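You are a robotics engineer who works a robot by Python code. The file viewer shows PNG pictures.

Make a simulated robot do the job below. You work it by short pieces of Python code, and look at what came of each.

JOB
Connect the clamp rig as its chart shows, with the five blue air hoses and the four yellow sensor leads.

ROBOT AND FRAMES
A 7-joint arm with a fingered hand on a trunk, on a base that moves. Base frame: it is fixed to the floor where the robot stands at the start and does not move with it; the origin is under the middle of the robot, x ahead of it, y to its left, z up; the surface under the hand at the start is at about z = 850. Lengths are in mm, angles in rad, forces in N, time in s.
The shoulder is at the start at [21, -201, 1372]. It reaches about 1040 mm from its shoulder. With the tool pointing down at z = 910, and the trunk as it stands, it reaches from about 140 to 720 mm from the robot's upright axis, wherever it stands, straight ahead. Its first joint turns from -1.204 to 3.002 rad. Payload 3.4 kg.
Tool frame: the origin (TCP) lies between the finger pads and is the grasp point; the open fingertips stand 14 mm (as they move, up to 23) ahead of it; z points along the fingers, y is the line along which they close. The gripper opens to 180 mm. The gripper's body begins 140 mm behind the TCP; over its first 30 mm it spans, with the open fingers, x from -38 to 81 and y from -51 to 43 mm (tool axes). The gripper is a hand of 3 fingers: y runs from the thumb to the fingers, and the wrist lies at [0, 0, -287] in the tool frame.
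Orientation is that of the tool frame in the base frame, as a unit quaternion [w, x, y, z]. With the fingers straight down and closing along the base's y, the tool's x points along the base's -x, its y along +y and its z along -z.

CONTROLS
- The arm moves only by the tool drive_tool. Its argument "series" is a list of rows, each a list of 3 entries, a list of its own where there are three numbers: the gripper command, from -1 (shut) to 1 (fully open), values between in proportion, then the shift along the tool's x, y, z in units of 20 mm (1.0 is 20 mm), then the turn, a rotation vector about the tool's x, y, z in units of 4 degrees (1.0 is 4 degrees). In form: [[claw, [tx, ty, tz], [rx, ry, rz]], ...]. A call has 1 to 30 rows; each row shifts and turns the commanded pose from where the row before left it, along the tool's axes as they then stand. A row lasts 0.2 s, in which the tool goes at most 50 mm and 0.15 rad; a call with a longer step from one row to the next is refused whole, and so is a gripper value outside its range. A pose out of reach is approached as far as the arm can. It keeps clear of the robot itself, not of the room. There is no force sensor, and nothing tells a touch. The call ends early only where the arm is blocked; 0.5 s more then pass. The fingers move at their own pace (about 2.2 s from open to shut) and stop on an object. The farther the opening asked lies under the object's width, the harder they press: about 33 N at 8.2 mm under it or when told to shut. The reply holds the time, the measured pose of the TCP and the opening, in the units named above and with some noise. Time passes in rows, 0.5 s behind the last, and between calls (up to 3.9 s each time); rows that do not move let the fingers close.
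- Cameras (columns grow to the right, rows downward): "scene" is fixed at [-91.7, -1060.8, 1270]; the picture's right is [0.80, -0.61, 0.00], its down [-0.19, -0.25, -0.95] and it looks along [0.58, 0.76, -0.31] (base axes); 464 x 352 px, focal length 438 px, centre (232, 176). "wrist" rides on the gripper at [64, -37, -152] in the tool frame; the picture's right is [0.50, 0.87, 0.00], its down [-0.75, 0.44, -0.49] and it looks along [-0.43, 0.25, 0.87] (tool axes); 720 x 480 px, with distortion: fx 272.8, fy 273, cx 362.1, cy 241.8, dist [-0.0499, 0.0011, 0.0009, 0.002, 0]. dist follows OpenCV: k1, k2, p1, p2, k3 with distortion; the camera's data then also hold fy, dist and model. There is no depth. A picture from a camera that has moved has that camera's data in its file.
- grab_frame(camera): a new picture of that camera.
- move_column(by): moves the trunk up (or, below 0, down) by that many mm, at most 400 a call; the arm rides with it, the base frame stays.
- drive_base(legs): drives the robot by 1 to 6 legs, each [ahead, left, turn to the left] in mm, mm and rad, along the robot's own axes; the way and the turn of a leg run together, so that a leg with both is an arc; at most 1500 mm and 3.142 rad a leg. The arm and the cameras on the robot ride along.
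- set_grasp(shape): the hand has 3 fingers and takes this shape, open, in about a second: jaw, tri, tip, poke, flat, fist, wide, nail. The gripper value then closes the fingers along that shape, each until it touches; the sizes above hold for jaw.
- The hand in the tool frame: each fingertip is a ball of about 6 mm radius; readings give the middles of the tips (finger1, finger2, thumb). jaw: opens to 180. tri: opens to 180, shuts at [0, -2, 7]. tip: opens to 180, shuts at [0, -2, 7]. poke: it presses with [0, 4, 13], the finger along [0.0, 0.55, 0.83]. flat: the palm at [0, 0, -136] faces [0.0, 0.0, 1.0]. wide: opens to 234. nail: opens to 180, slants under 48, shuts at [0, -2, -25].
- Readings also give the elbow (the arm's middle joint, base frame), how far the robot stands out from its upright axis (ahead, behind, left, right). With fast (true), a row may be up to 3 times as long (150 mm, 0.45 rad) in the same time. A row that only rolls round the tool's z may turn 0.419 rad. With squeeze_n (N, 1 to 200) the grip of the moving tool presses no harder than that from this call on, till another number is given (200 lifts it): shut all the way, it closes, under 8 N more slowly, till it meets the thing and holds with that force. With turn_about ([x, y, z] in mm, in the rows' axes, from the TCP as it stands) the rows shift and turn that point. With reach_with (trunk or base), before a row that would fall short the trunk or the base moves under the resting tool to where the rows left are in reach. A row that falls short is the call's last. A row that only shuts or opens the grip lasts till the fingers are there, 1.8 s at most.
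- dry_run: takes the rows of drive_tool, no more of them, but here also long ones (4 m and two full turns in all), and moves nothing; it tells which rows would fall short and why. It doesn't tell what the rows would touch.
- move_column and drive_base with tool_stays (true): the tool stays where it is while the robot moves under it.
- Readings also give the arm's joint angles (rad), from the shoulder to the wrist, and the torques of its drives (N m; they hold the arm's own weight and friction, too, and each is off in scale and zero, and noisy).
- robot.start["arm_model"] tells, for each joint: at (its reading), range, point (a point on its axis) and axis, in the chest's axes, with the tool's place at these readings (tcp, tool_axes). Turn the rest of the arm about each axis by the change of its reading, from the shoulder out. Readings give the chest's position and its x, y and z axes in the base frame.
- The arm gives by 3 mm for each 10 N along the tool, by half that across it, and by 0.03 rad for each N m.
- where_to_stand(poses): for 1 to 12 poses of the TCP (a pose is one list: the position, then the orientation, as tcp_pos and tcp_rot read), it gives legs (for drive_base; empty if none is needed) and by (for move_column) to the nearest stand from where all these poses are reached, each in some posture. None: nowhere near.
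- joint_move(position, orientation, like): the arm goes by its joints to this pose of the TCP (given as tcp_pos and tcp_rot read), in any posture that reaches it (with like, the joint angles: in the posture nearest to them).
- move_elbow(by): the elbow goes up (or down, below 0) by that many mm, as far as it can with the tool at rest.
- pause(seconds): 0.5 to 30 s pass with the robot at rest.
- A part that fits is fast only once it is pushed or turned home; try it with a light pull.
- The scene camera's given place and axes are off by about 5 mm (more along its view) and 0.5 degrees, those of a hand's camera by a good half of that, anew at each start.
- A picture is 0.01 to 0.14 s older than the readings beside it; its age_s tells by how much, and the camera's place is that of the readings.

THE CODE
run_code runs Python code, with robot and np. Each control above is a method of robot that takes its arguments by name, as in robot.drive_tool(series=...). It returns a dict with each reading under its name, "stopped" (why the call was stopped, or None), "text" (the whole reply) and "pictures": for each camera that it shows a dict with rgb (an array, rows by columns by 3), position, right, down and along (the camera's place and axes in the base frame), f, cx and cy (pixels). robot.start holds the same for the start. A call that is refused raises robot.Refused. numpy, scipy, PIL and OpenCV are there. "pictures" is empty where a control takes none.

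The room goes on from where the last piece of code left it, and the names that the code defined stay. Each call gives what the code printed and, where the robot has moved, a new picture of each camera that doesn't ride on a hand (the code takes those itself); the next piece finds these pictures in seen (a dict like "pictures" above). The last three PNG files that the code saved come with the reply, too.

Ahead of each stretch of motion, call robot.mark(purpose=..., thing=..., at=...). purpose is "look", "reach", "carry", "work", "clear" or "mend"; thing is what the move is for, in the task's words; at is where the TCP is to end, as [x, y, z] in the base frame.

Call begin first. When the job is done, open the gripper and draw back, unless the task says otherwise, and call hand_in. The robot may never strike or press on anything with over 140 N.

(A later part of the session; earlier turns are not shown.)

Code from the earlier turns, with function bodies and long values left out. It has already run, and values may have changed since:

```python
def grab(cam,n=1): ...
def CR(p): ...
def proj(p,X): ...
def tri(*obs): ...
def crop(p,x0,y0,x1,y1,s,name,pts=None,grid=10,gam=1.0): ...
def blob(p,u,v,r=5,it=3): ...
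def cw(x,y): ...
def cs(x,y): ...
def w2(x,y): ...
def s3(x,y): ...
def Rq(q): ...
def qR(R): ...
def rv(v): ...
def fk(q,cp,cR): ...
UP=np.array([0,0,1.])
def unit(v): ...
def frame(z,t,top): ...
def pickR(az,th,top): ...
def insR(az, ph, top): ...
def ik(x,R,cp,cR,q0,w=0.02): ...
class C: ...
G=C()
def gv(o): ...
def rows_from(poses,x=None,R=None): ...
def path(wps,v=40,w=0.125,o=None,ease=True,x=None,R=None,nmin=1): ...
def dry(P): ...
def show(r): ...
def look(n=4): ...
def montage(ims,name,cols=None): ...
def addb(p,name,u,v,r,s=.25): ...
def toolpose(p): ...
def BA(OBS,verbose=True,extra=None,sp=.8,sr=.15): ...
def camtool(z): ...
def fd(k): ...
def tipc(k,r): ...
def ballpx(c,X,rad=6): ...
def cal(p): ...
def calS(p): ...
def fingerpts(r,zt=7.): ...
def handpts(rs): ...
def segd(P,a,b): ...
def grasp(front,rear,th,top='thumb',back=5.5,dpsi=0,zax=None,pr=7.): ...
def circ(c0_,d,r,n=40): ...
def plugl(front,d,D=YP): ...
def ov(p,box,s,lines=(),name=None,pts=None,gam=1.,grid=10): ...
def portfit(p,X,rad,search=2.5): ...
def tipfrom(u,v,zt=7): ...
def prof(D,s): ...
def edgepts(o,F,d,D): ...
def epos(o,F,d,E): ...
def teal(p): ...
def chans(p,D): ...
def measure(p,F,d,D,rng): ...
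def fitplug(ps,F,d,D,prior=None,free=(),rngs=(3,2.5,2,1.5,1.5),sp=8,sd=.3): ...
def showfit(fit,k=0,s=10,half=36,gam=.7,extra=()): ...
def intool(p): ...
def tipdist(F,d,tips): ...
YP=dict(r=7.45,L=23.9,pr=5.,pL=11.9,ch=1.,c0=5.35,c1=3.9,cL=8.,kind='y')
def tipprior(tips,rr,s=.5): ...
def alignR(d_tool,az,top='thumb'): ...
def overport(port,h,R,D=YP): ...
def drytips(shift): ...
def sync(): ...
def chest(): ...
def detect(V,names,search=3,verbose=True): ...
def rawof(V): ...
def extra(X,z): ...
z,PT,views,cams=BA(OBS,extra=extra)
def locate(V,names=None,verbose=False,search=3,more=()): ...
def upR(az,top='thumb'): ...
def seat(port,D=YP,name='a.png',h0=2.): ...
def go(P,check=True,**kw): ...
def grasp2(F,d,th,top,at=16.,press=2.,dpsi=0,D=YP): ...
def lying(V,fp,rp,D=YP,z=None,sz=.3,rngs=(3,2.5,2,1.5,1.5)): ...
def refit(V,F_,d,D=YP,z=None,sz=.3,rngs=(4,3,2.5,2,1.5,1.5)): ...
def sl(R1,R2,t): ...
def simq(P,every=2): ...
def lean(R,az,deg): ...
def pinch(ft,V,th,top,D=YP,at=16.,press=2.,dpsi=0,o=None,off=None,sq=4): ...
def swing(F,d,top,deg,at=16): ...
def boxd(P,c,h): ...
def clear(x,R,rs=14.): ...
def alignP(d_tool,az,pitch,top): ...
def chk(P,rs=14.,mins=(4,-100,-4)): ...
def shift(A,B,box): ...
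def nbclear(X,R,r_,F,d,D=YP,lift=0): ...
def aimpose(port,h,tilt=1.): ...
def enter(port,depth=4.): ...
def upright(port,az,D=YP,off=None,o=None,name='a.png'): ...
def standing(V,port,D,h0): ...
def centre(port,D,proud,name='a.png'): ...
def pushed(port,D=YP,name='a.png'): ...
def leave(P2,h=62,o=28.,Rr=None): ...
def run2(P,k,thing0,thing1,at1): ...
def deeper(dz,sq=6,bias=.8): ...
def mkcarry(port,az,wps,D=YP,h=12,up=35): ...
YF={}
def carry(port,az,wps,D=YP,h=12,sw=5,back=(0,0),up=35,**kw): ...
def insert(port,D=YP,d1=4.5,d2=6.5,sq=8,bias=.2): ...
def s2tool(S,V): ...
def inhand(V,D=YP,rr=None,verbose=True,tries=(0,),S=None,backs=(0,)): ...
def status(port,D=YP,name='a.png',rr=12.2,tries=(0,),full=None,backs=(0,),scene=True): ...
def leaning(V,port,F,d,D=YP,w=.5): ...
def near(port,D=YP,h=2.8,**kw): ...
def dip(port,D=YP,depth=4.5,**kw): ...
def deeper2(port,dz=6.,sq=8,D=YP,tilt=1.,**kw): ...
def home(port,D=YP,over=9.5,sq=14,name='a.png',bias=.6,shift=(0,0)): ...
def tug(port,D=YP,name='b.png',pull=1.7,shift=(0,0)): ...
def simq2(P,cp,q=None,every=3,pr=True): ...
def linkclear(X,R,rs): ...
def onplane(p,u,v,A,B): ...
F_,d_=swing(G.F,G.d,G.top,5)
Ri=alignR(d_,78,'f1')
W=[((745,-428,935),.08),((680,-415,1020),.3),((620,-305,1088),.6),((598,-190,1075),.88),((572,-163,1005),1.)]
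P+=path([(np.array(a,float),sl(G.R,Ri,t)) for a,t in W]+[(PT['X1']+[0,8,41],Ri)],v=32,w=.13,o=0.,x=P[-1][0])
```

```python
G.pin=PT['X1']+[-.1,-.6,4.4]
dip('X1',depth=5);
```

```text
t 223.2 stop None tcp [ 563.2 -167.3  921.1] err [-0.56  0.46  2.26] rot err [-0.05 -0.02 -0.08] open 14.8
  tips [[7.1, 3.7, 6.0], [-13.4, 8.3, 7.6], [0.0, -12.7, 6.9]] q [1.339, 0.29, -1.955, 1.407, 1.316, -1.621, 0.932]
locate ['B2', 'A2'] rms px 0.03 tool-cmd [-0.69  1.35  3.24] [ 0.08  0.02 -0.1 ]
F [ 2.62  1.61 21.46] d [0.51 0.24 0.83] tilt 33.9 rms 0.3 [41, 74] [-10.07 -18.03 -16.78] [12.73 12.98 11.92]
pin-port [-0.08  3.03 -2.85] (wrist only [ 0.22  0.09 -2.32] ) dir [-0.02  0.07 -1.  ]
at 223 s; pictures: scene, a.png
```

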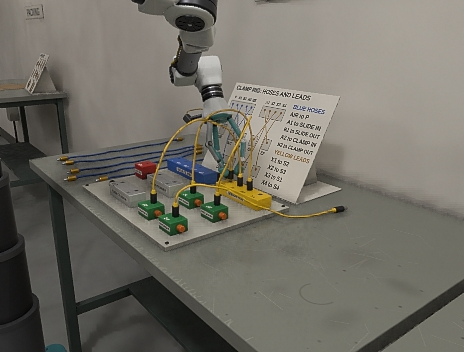

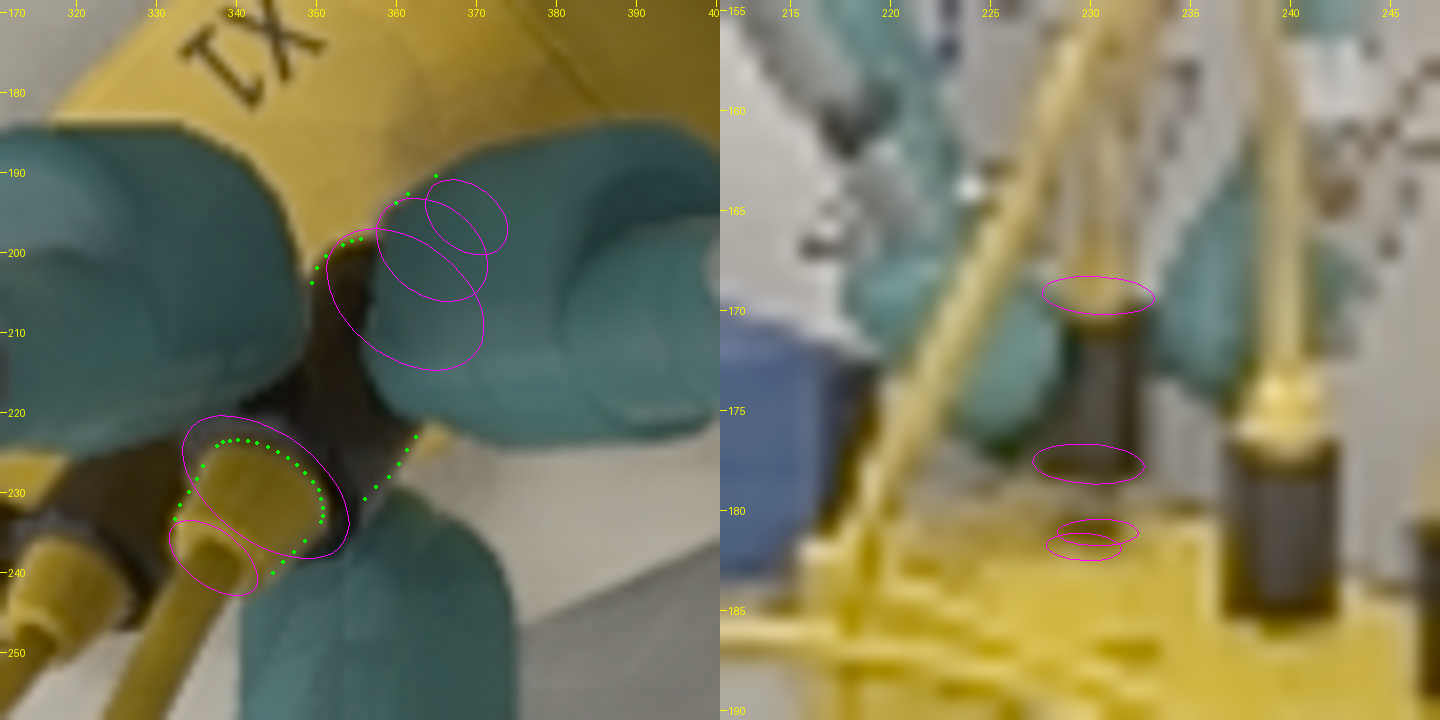

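```python
def inport(port,D=YP):
    """refit with the pin bound to the port's axis"""
    V=G.V;x,R=V['tool'];p=PT[port];rs=np.array([D['r']+(6. if k==G.top else 4.8) for k in('f1','f2','thumb')]);pt=(p-UP*1.-x)@R
    def pr(F,d):
        e=pt-F;e=e-d*(e@d);return np.r_[e/.3,(tipdist(F,d,V['tips'])[1]-rs)/1.2]
    ft=fitplug([intool(V)],G.F,G.d,D,prior=pr,rngs=(3,2.5,2,1.5));G.ft=ft;G.F,G.d=ft['F'],ft['d'];G.pin=x+R@(G.F+G.d*D['pL'])
    print('in port: pin',G.pin-p,'dir',R@G.d,ft['n'],round(ft['rms'],2),tipdist(G.F,G.d,V['tips'])[:2])
inport('X1')
deeper2('X1',5.5,tilt=.7,scene=False);inport('X1')
```

```text
in port: pin [ 0.17  0.04 -2.22] dir [-0.01 -0.03 -1.  ] [41] 0.27 (array([-10.62, -16.85, -16.51]), array([13.56, 12.98, 11.94]))
t 224.6 stop None tcp [ 561.5 -167.1  917.5] err [-1.9   1.37  3.94] rot err [-0.09 -0.07  0.07] open 15.6
  tips [[4.9, 2.2, 5.2], [-12.1, 8.1, 7.6], [-0.1, -12.3, 6.0]] q [1.333, 0.304, -1.95, 1.417, 1.307, -1.602, 0.93]
locate ['B2', 'A2'] rms px 0.11 tool-cmd [-0.73  2.    4.19] [ 0.11 -0.02  0.07]
F [-0.37  1.36 21.82] d [0.43 0.24 0.87] tilt 29.5 rms 0.28 [39] [-12.   -15.81 -16.92] [12.67 11.63 12.27]
pin-port [ 0.68 -0.09 -6.36] (wrist only [ 0.68 -0.09 -6.36] ) dir [ 0.01  0.   -1.  ]
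in port: pin [ 0.45  0.04 -5.8 ] dir [ 0.01 -0.01 -1.  ] [38] 0.29 (array([-11.6 , -15.25, -16.4 ]), array([12.26, 11.88, 11.92]))
at 225 s; pictures: scene, a.png
```

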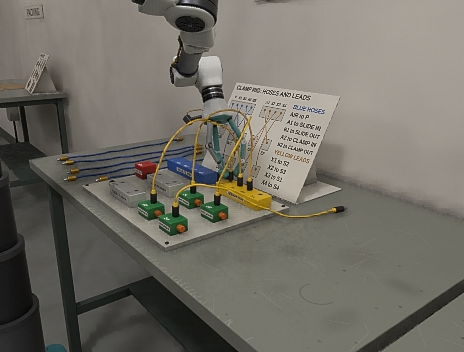

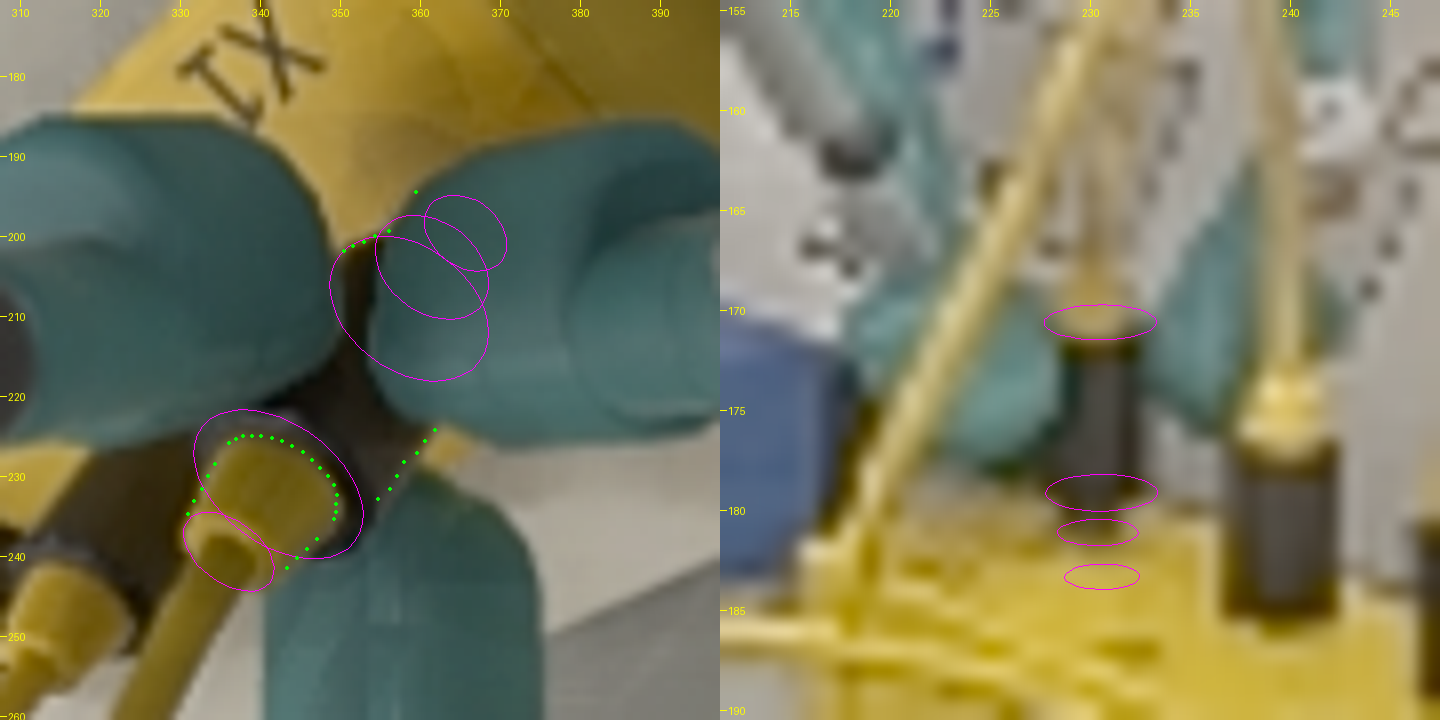

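```python
upright('X1',78,off=np.array([-.3,.8,1.2]));
```

```text
rows 6 min clearance chart/rig/table [75.02 -3.71 42.79] [0 0 0]
every row is in reach
t 226.3 stop None tcp [ 560.3 -177.4  922.6] err [-1.44  0.14  0.72] rot err [ 0.03 -0.16 -0.02] open 23.1
  tips [[11.0, 4.8, 4.6], [-15.6, 9.3, 6.6], [0.6, -16.2, 6.1]] q [1.309, 0.696, -1.803, 1.724, 1.288, -1.215, 0.792]
locate ['X4', 'B2', 'A2'] rms px 0.03 tool-cmd [-0.46  0.89  1.34] [ 0.05 -0.13 -0.24]
front-port [-0.   -0.31  7.28] [ 0.04  0.03 -1.  ] [0.25 0.2  0.84 0.01 0.01] 0.33 [74] tcp-port [-0.16  0.09 30.24]
at 226 s; pictures: scene, a.png
```

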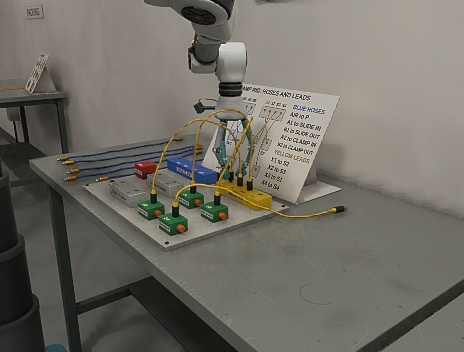

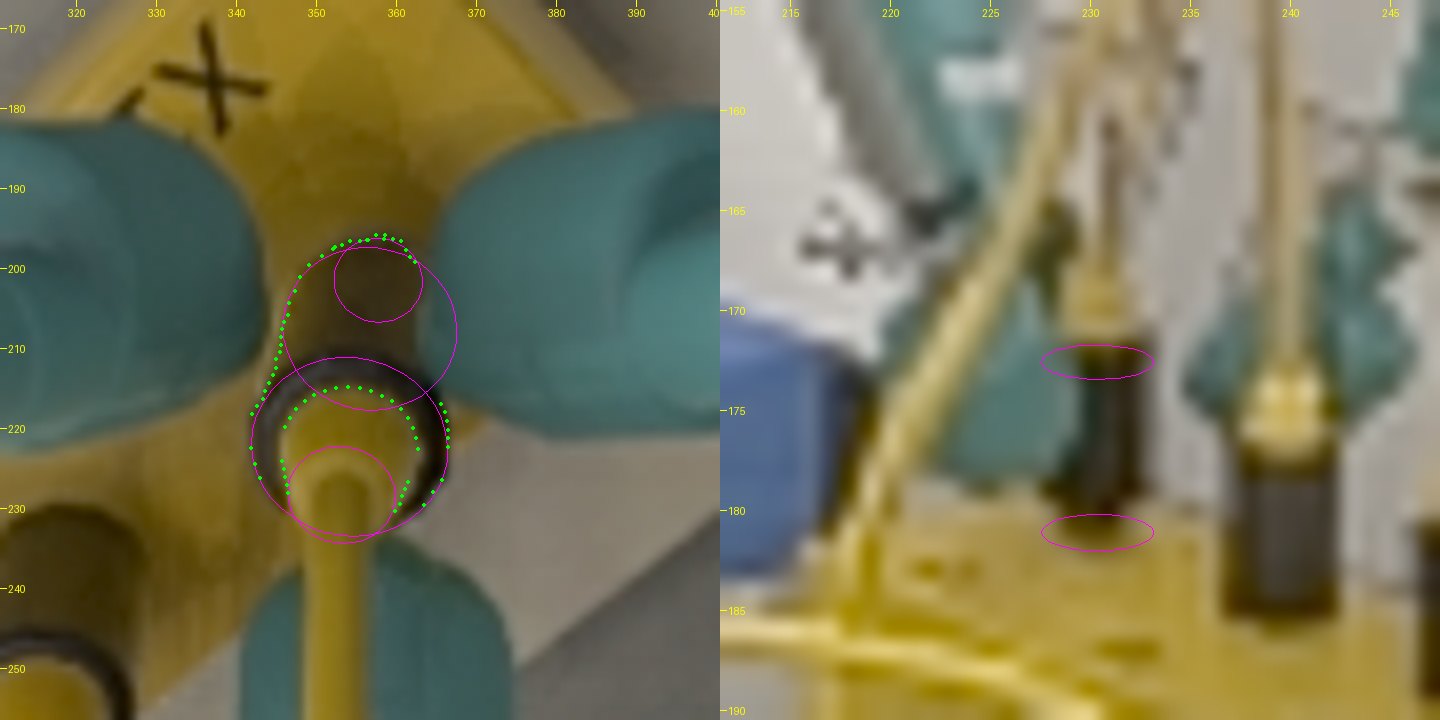

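```python
G.proud=6.3
home('X1',shift=(-1,0));
```

```text
t 228.6 stop None tcp [ 562.  -177.3  912.9] err [1.69 0.52 6.82] rot err [ 0.1  -0.45 -0.18] open 13.5
  tips [[10.6, 5.6, 6.6], [-9.8, 6.3, 5.9], [0.3, -10.0, 6.0]] q [1.293, 0.689, -1.803, 1.707, 1.278, -1.203, 0.787]
locate ['X4', 'B2', 'A2'] rms px 0.02 tool-cmd [0.78 0.95 9.19] [ 0.13 -0.52 -0.25]
tcp-port [-0.35 -0.13 22.29] hand sank 8.0 (was proud 6.3), force about 26 N | fit [0.15 0.25 2.83] [ 0.01 -0.03 -1.  ]
at 229 s; pictures: scene, a.png
```

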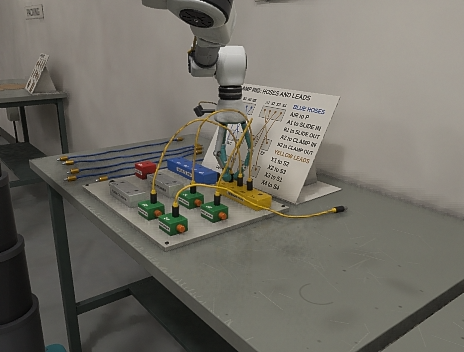

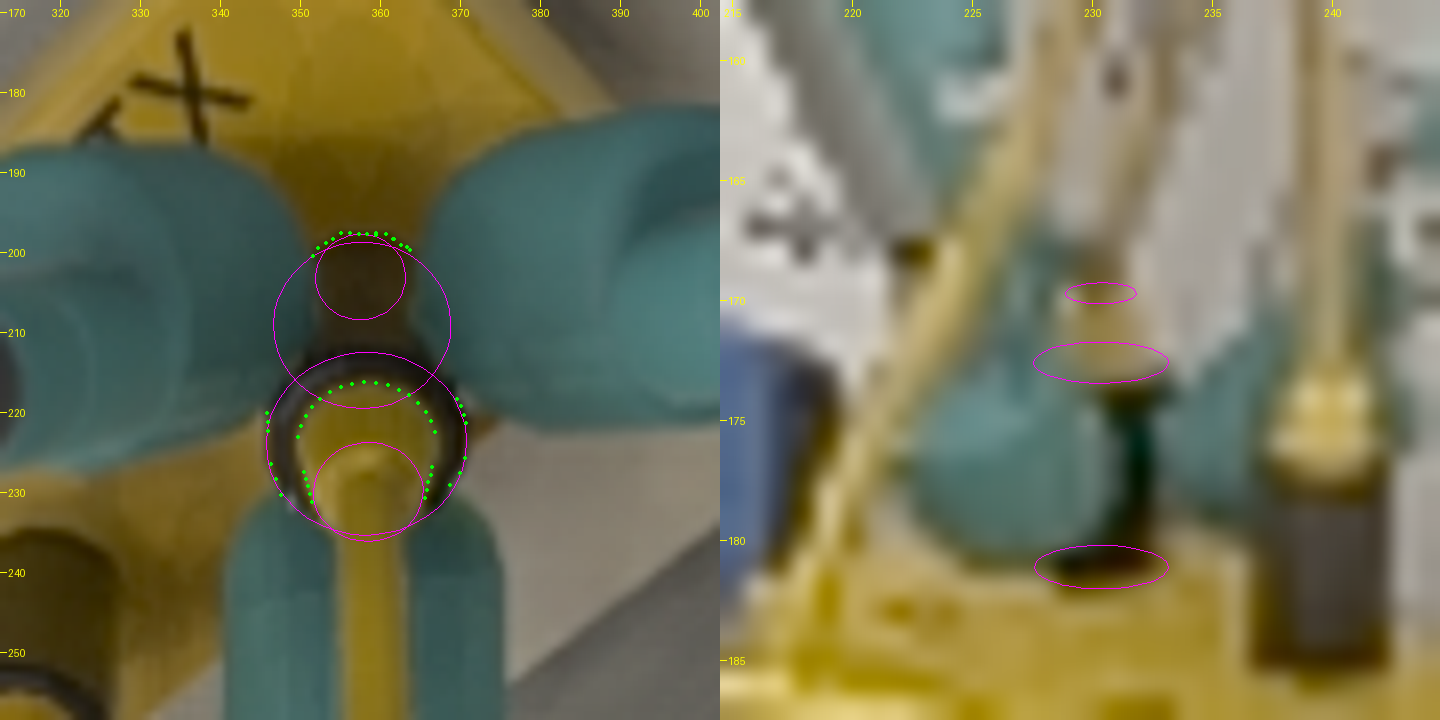

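```python
tug('X1',shift=(1,0))
f=refit(G.S,YF['Y1']['F'],YF['Y1']['d'],rngs=(3,2,1.5,1.5));crop(G.V,0,0,720,480,2,'a.png',grid=50)
```

```text
t 230.1 stop None tcp [ 559.  -176.5  916.3] err [-2.31  1.32 -1.2 ] rot err [ 0.07 -0.29 -0.18] open 12.1
  tips [[10.0, 5.4, 6.8], [-10.2, 7.6, 7.1], [0.0, -9.8, 6.6]] q [1.295, 0.695, -1.799, 1.719, 1.279, -1.213, 0.792]
locate ['X4', 'B2', 'A2'] rms px 0.04 tool-cmd [-0.71  0.92 -0.15] [ 0.11 -0.13 -0.23]
tcp-port [-0.84 -0.16 24.36] hand sank 5.9 (was proud 6.3), force about -5 N | fit [0.05 0.17 2.21] [ 0.02 -0.03 -1.  ]
rose by 2.1 under the pull
F [ 721.37 -424.45  857.69] az -11.1 dz -0.03 sd [0.85 0.61 0.3  0.03 0.01] rms 0.17 [94]
at 230 s; pictures: scene, b.png, a.png
```

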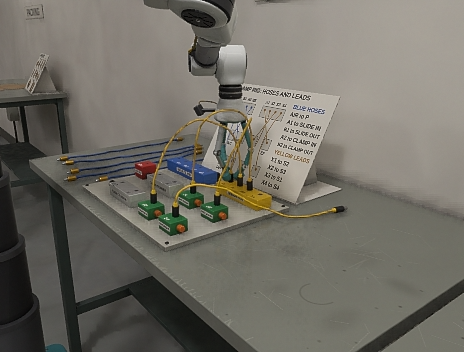

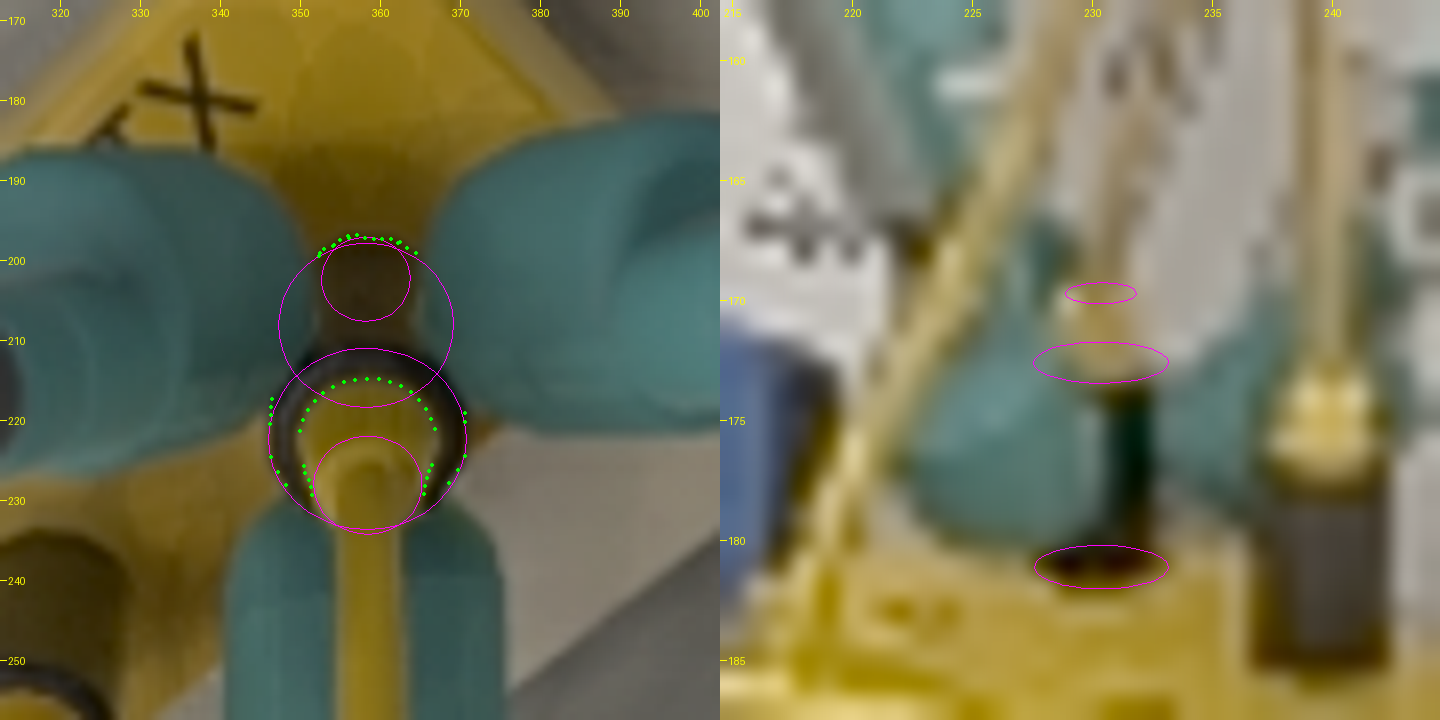

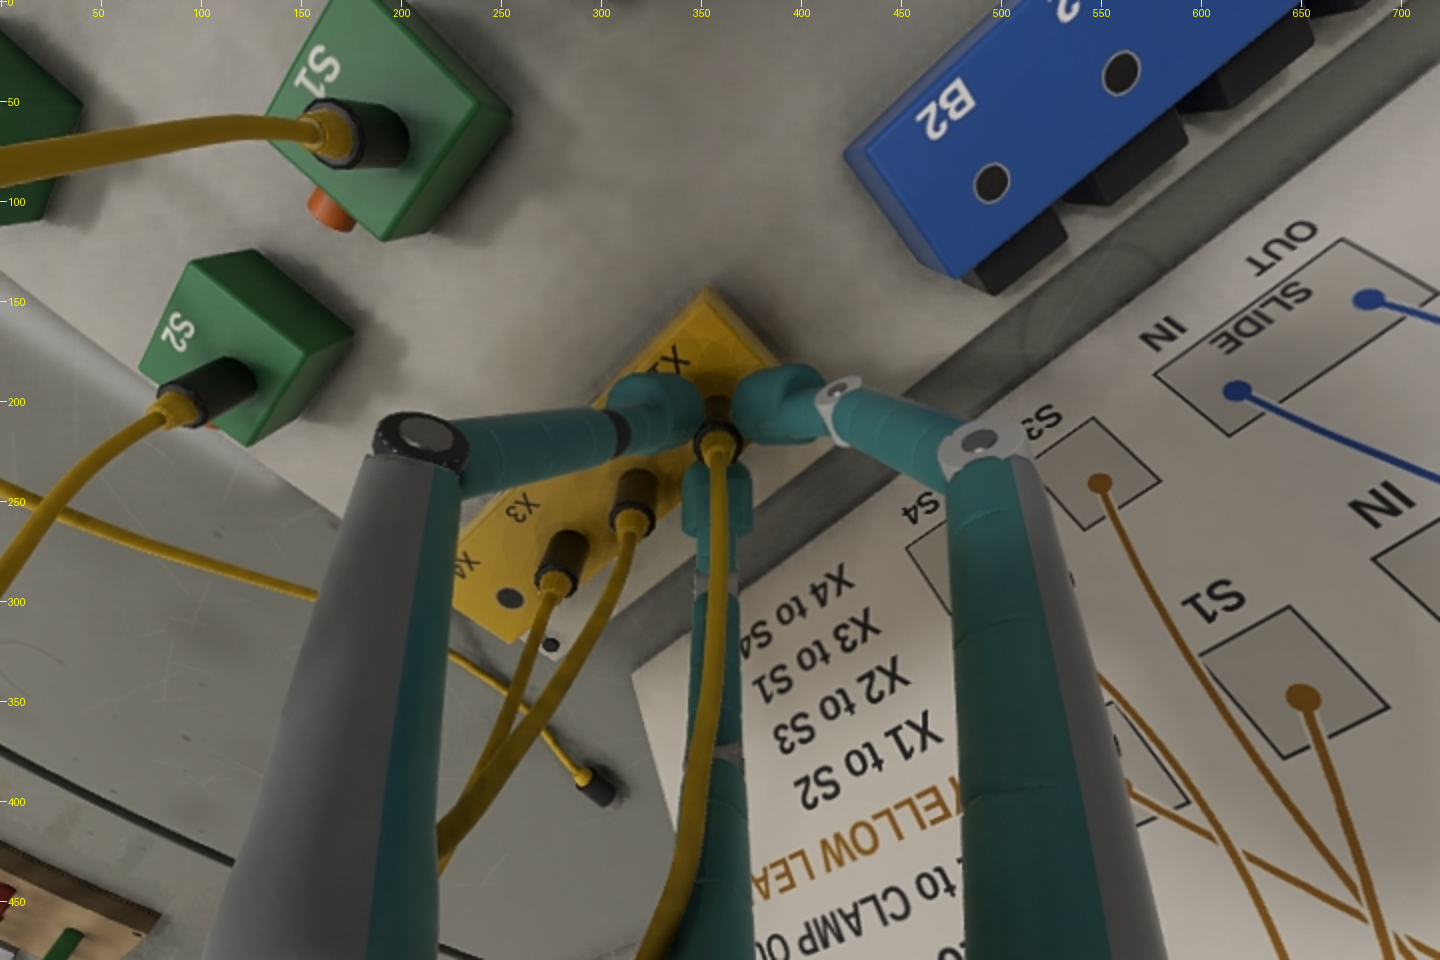

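```python
YF['Y1']=dict(F=f['F'],d=f['d'])
Xg,Rg=grasp2(YF['Y1']['F'],YF['Y1']['d'],44,'thumb',18.5,1.5,0);Xh=Xg+UP*25;R0=G.R.copy()
P=leave([(np.array([600,-185,1120.]),sl(R0,Rg,.08)),(np.array([630,-310,1125.]),sl(R0,Rg,.35)),(np.array([675,-415,1010.]),sl(R0,Rg,.78)),(Xh+[-3,0,28],Rg),(Xh,Rg)],h=130,o=29.)
ok=chk(P,20);simq(P,3)
```

```text
rows 29 min clearance chart/rig/table [28.11  6.07 22.14] [28  0 28]
every row is in reach
0 [ 1.29  0.7  -1.79  1.71  1.29 -1.21  0.77] 0.0 0.0 [ 322. -422. 1339.] [ 562. -178. 1204.]
3 [ 1.36  0.74 -1.74  1.8   1.35 -1.3   0.78] 0.0 0.0 [ 319. -435. 1365.] [ 562. -178. 1264.]
6 [ 1.54  0.74 -1.67  1.82  1.5  -1.5   0.67] 0.0 0.0 [ 328. -434. 1422.] [ 579. -167. 1382.]
9 [ 1.62  0.7  -1.73  1.75  1.46 -1.57  0.31] 0.0 0.0 [ 337. -421. 1444.] [ 600. -166. 1405.]
12 [ 1.66  0.8  -1.83  1.79  1.31 -1.54 -0.07] 0.0 0.0 [ 313. -452. 1451.] [ 587. -211. 1397.]
15 [ 1.66  0.87 -1.92  1.85  1.11 -1.46 -0.39] 0.0 0.0 [ 292. -474. 1446.] [ 566. -240. 1372.]
18 [ 1.59  0.96 -2.    1.86  0.86 -1.3  -0.68] 0.0 0.0 [ 268. -496. 1425.] [ 542. -276. 1317.]
21 [ 1.48  1.01 -2.06  1.81  0.58 -1.08 -0.92] 0.0 0.0 [ 247. -510. 1397.] [ 518. -313. 1250.]
24 [ 1.35  1.03 -2.08  1.69  0.32 -0.84 -1.12] 0.0 0.0 [ 235. -514. 1371.] [ 503. -346. 1188.]
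27 [ 1.17  0.99 -2.04  1.44  0.03 -0.54 -1.21] 0.0 0.0 [ 235. -503. 1329.] [ 498. -381. 1111.]
28 [ 1.11  0.95 -2.    1.37 -0.01 -0.52 -1.18] 0.0 0.0 [ 237. -495. 1313.] [ 500. -381. 1091.]
at 230 s; pictures: scene
```

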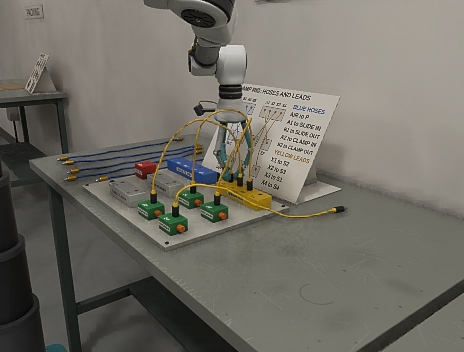

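```python
run2(P,7,G.thing+' at X1','yellow sensor lead from S4',Xg);G.thing='yellow sensor lead from S4'
V=locate(cal(look(6)));S=calS(grab('scene',16))
ft=refit(V,YF['Y1']['F'],YF['Y1']['d']);f2=refit([V,S],ft['F'],ft['d'],rngs=(1.5,1.5))
crop(V,0,0,720,480,2,'b.png',grid=50);showfit(ft,s=8,half=45).save('a.png')
```

```text
t 239.3 stop None tcp [ 703.4 -420.7  891.3] err [0.34 0.16 0.2 ] rot err [ 0.4   0.04 -0.02] open 29.0
  tips [[17.9, 9.8, 7.5], [-19.3, 9.5, 6.8], [-0.3, -21.4, 7.6]] q [1.225, 0.939, -2.154, 1.403, -0.016, -0.531, -1.087]
locate [] rms px 0.00 tool-cmd [-0.73  0.46  0.93] [0.34 0.15 0.02]
F [ 723.84 -423.67  857.7 ] az -11.8 dz -0.01 sd [0.27 0.14 0.28 0.01 0.01] rms 0.12 [66]
F [ 724.1  -423.63  857.45] az -12.1 dz 0.00 sd [0.2  0.15 0.28 0.01 0.01] rms 0.28 [66, 34]
at 239 s; pictures: scene, b.png, a.png
```

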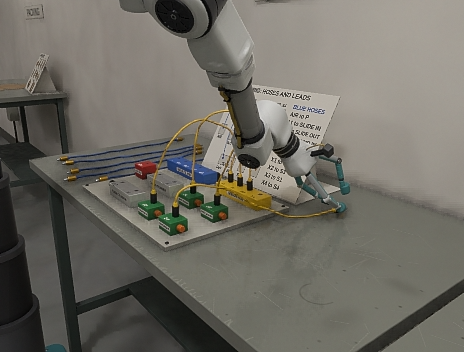

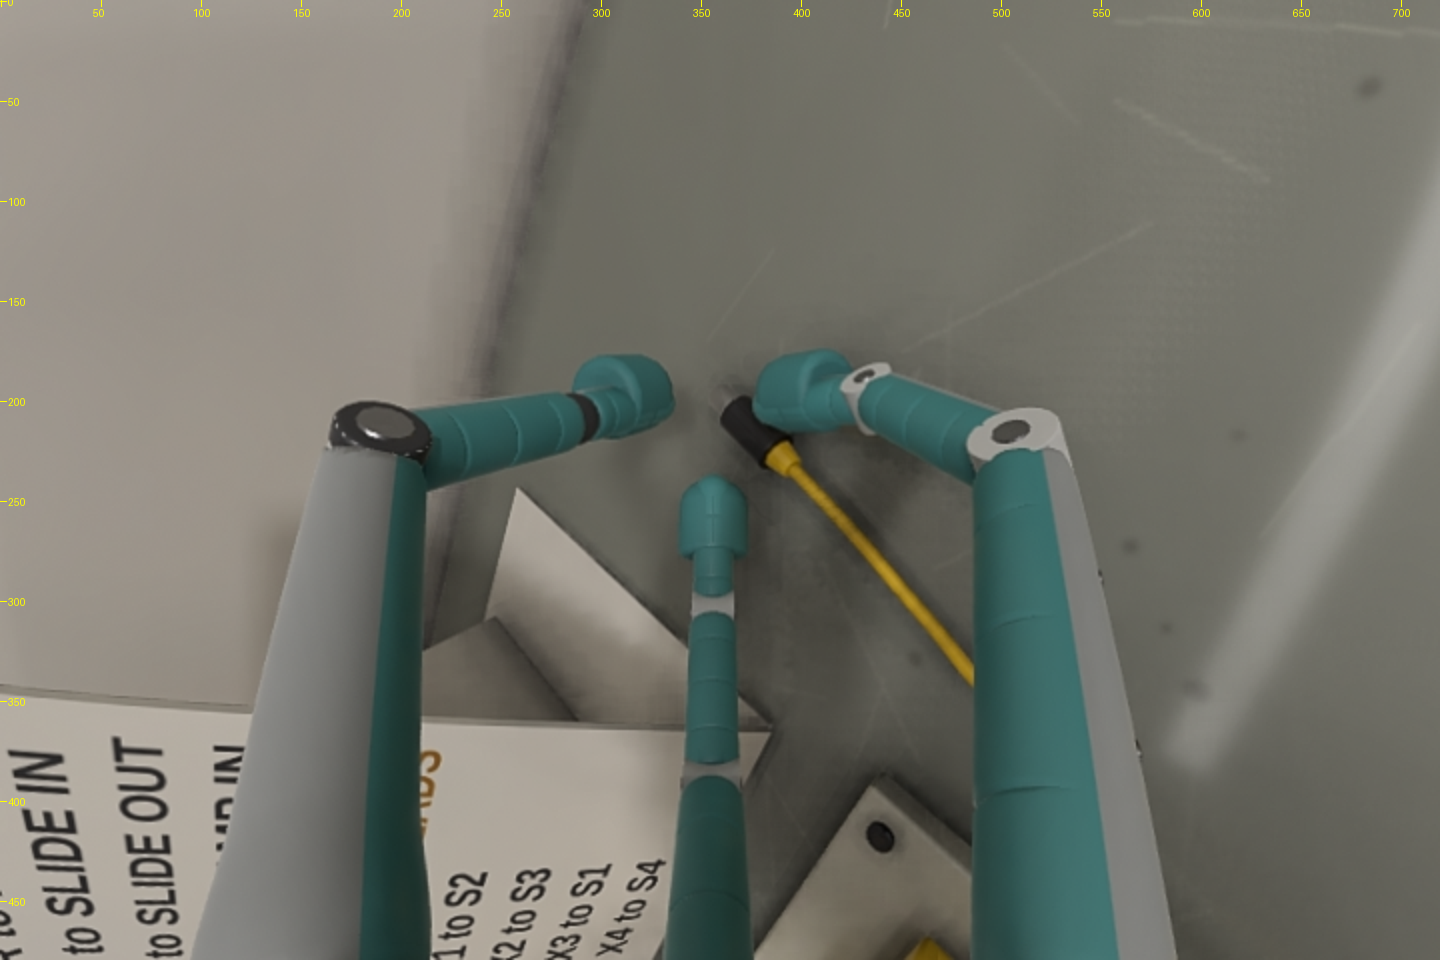

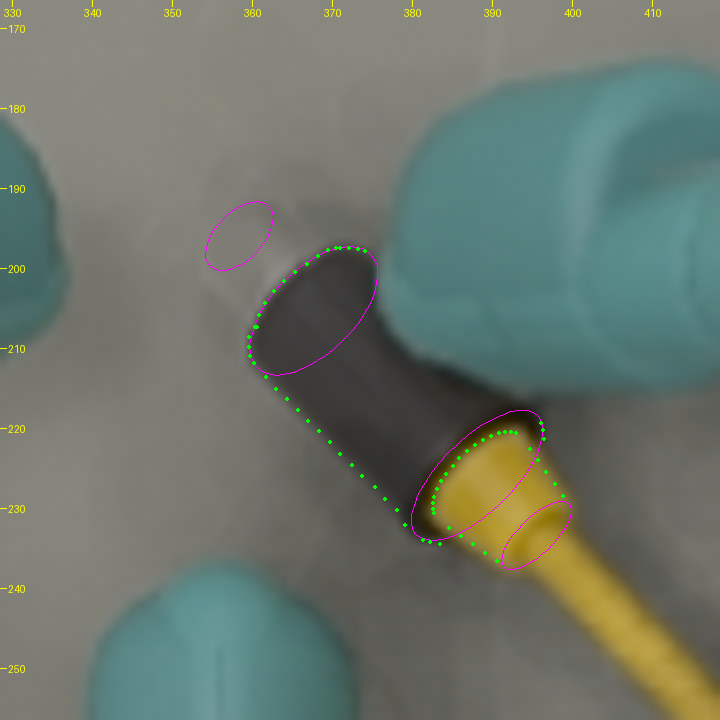

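```python
V2=pinch(ft,V,43,'thumb',at=18.5,press=1.5,dpsi=0)
ft=inhand(V2,tries=(0,-6,6));showfit(ft,s=8,half=45).save('a.png')
G.F,G.d=ft['F'],ft['d']
F_,d_=swing(G.F,G.d,G.top,7);Ri=alignR(d_,275,'thumb')
W=[((660,-412,935),.2),((590,-345,975),.7)]
P=[(G.x+np.r_[np.array((-.8,.2))*hh,hh],G.R,0.) for hh in(4,11,21)]
P+=path([(np.array(a,float),sl(G.R,Ri,t)) for a,t in W]+[(PT['X4']+[0,-8,71],Ri),(PT['X4']+[0,-8,41],Ri)],v=32,w=.13,o=0.,x=P[-1][0])
chk(P);simq(P,3)
```

```text
t 241.7 stop None tcp [ 706.5 -419.7  865.7] err [0.36 0.6  0.52] rot err [ 0.24 -0.11  0.19] open 13.5
  tips [[12.3, 5.2, 6.7], [-12.5, 4.8, 7.1], [0.7, -11.0, 7.4]] q [1.136, 0.897, -2.098, 1.309, -0.105, -0.52, -1.011]
F [-0.17 -5.56 20.69] d [ 0.01 -0.67  0.74] tilt 42.3 rms 0.1 [45] [-17.41 -17.2   -6.15] [12.8  12.18 13.01]
rows 20 min clearance chart/rig/table [24.12 10.63  2.39] [0 1 0]
every row is in reach
0 [ 1.12  0.91 -2.08  1.31 -0.1  -0.51 -1.02] 0.0 0.0 [ 247. -486. 1303.] [ 497. -377. 1065.]
3 [ 1.18  0.98 -2.07  1.48  0.04 -0.58 -1.14] 0.0 0.0 [ 233. -505. 1324.] [ 487. -374. 1100.]
6 [ 1.38  1.06 -2.08  1.68  0.68 -0.68 -1.41] 0.0 0.0 [ 227. -522. 1374.] [ 510. -385. 1186.]
9 [ 1.46  1.07 -1.98  1.71  1.19 -0.82 -1.54] 0.0 0.0 [ 227. -524. 1393.] [ 534. -398. 1234.]
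12 [ 1.45  1.06 -1.86  1.65  1.58 -0.94 -1.56] 0.0 0.0 [ 232. -521. 1395.] [ 555. -415. 1252.]
15 [ 1.38  1.04 -1.75  1.52  1.91 -1.03 -1.55] 0.0 0.0 [ 239. -515. 1382.] [ 568. -440. 1235.]
18 [ 1.26  0.99 -1.65  1.32  2.15 -1.11 -1.57] 0.0 0.0 [ 248. -503. 1354.] [ 574. -471. 1187.]
19 [ 1.23  0.96 -1.64  1.28  2.15 -1.09 -1.6 ] 0.0 0.0 [ 252. -497. 1344.] [ 574. -471. 1168.]
at 242 s; pictures: scene, a.png
```

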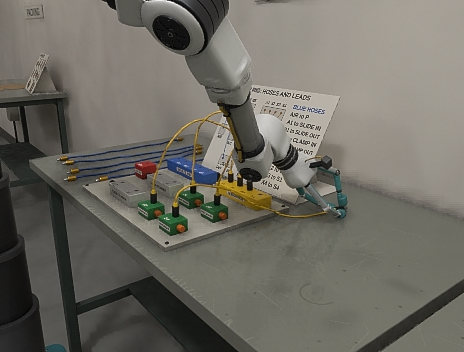

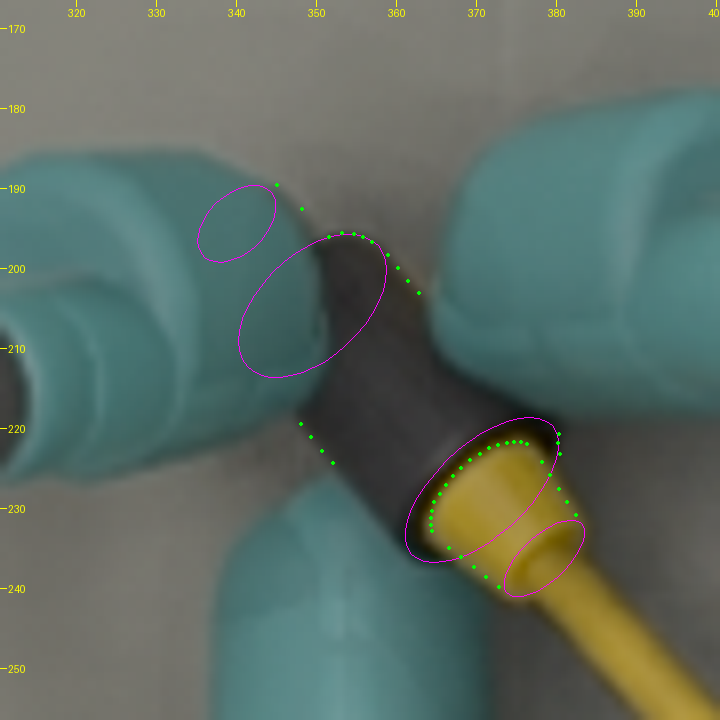

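```python
r=carry('X4',278,W,back=(-.8,.2),h=9,sw=7,up=28)
```

```text
rows 19 min clearance chart/rig/table [24.12 10.63  2.39] [0 1 0]
every row is in reach
t 246.2 stop None tcp [ 564.1 -307.6  934.8] err [-0.39 -1.16  0.7 ] rot err [0.22 0.12 0.01] open 10.6
  tips [[12.2, 5.9, 7.0], [-12.4, 6.0, 7.0], [-0.1, -9.5, 7.4]] q [1.34, 0.925, -1.808, 1.25, 2.255, -1.086, -1.682]
locate ['SI', 'CI', 'CO'] rms px 0.07 tool-cmd [-0.47 -0.84  1.6 ] [0.08 0.11 0.05]
F [ 0.29 -2.85 23.15] d [ 0.04 -0.55  0.83] tilt 33.5 rms 0.22 [53, 49] [-17.86 -18.8   -9.5 ] [12.67 12.11 14.22]
pin-port [-1.57  1.17 10.3 ] (wrist only [-1.84  0.04 11.41] ) dir [-0.03  0.03 -1.  ]
at 246 s; pictures: scene, a.png, b.png
```

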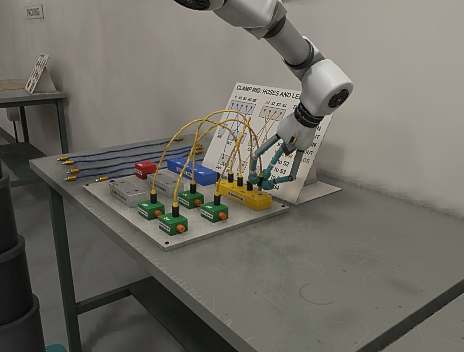

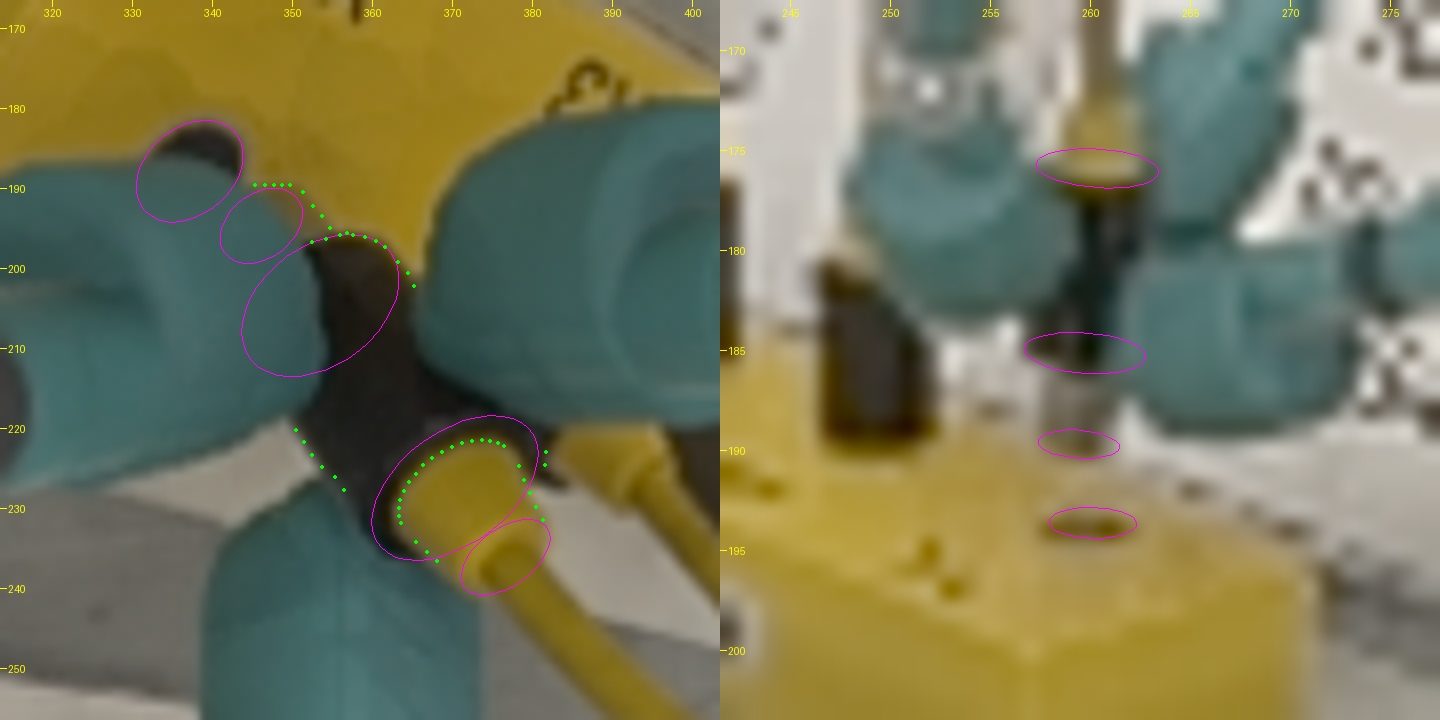

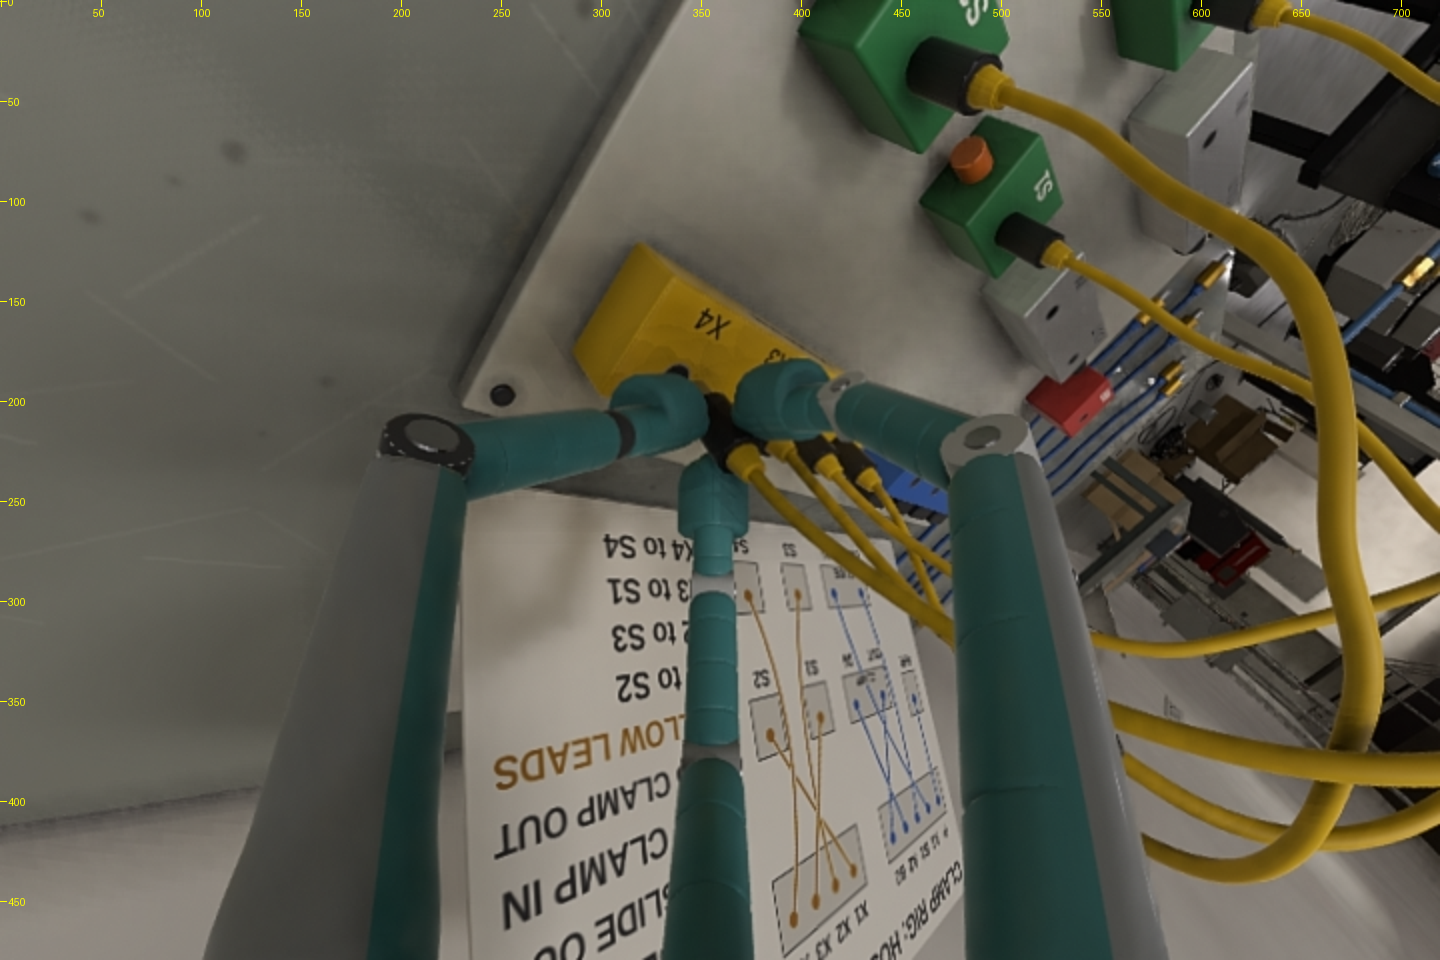

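```python
G.pin=(G.pin+G.ft['pin1'])/2
near('X4');
```

```text
t 247.8 stop None tcp [ 565.4 -307.   927.7] err [ 0.17 -0.97  1.29] rot err [0.1  0.24 0.13] open 10.6
  tips [[12.2, 5.9, 7.0], [-12.4, 6.0, 7.0], [-0.1, -9.5, 7.4]] q [1.367, 0.929, -1.864, 1.292, 2.234, -1.018, -1.667]
locate ['SI', 'CI', 'CO', 'B2'] rms px 0.17 tool-cmd [ 0.32 -0.31  0.84] [0.07 0.22 0.13]
F [ 0.43 -2.88 22.92] d [ 0.04 -0.55  0.84] tilt 33.1 rms 0.31 [53, 44] [-17.64 -18.68  -9.4 ] [12.57 12.15 14.02]
pin-port [0.67 0.96 1.65] (wrist only [0.66 0.43 1.97] ) dir [-0.01  0.   -1.  ]
at 248 s; pictures: scene, a.png
```

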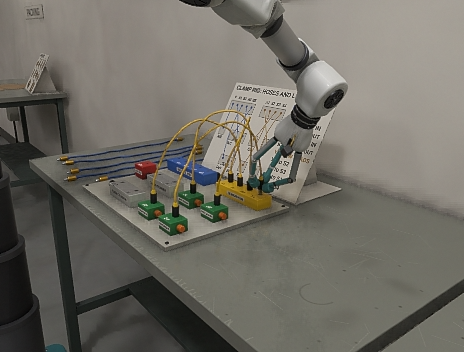

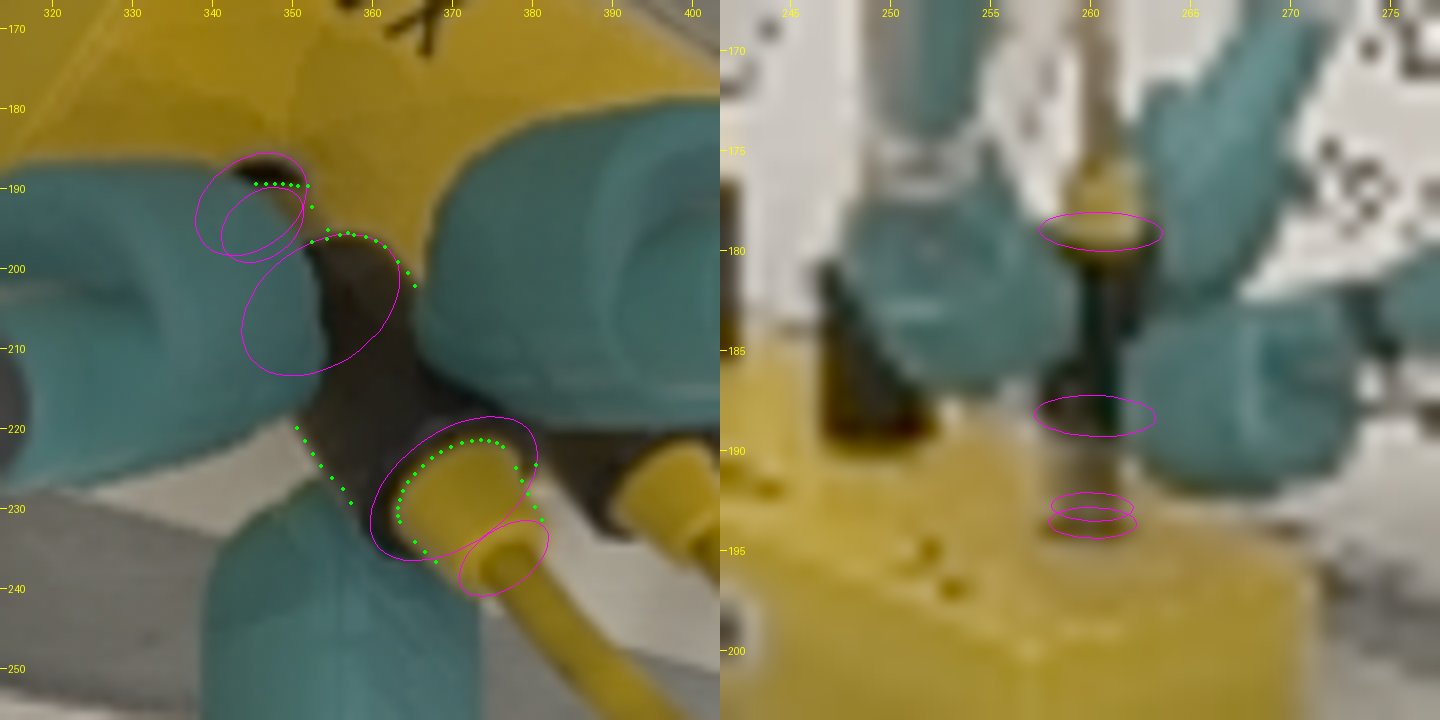

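```python
G.pin=PT['X4']+[.45,.55,2.3]
dip('X4',scene=False);e=G.pin-PT['X4']
if e[2]<-1.7 and np.hypot(*e[:2])<1.5:
    inport('X4');deeper2('X4',5.5,tilt=.7,scene=False,name='b.png');inport('X4')
```

```text
t 249.0 stop None tcp [ 563.8 -306.5  920.5] err [-0.87  0.    0.86] rot err [ 0.02 -0.08  0.21] open 10.6
  tips [[12.2, 5.9, 7.0], [-10.6, 6.1, 6.4], [-0.1, -9.5, 7.4]] q [1.354, 0.929, -1.861, 1.295, 2.227, -1.002, -1.67]
locate ['SI', 'CI', 'CO', 'B2'] rms px 0.11 tool-cmd [-0.39  0.03  2.02] [-0.05 -0.05  0.03]
F [ 0.33 -2.51 20.85] d [-0.02 -0.53  0.85] tilt 32.1 rms 0.16 [48] [-16.41 -16.63  -7.68] [11.59 11.22 13.08]
pin-port [ 0.46  0.17 -2.04] (wrist only [ 0.46  0.17 -2.04] ) dir [ 0.06  0.03 -1.  ]
in port: pin [ 0.3  -0.02 -1.68] dir [ 0.06  0.03 -1.  ] [47] 0.18 (array([-16.04, -16.25,  -7.39]), array([11.41, 11.4 , 12.81]))
t 250.1 stop None tcp [ 564.7 -304.6  915. ] err [-0.85  1.21  0.69] rot err [ 0.19 -0.07  0.04] open 11.0
  tips [[11.3, 7.5, 7.3], [-10.7, 6.9, 7.3], [-0.1, -7.5, 5.5]] q [1.353, 0.895, -1.864, 1.253, 2.22, -1.037, -1.648]
locate ['SI', 'CI', 'CO'] rms px 0.07 tool-cmd [-0.24 -0.22  2.94] [ 0.11 -0.14 -0.04]
F [-0.11 -1.7  21.04] d [-0.03 -0.54  0.84] tilt 33.0 rms 0.23 [42] [-16.84 -15.91  -9.87] [10.96 11.03 13.33]
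pin-port [ 0.84  0.69 -6.32] (wrist only [ 0.84  0.69 -6.32] ) dir [ 0.03 -0.01 -1.  ]
in port: pin [ 0.58  0.01 -5.58] dir [ 0.03 -0.   -1.  ] [39] 0.21 (array([-16.11, -15.15,  -9.18]), array([10.64, 11.4 , 12.61]))
at 250 s; pictures: scene, a.png, b.png
```

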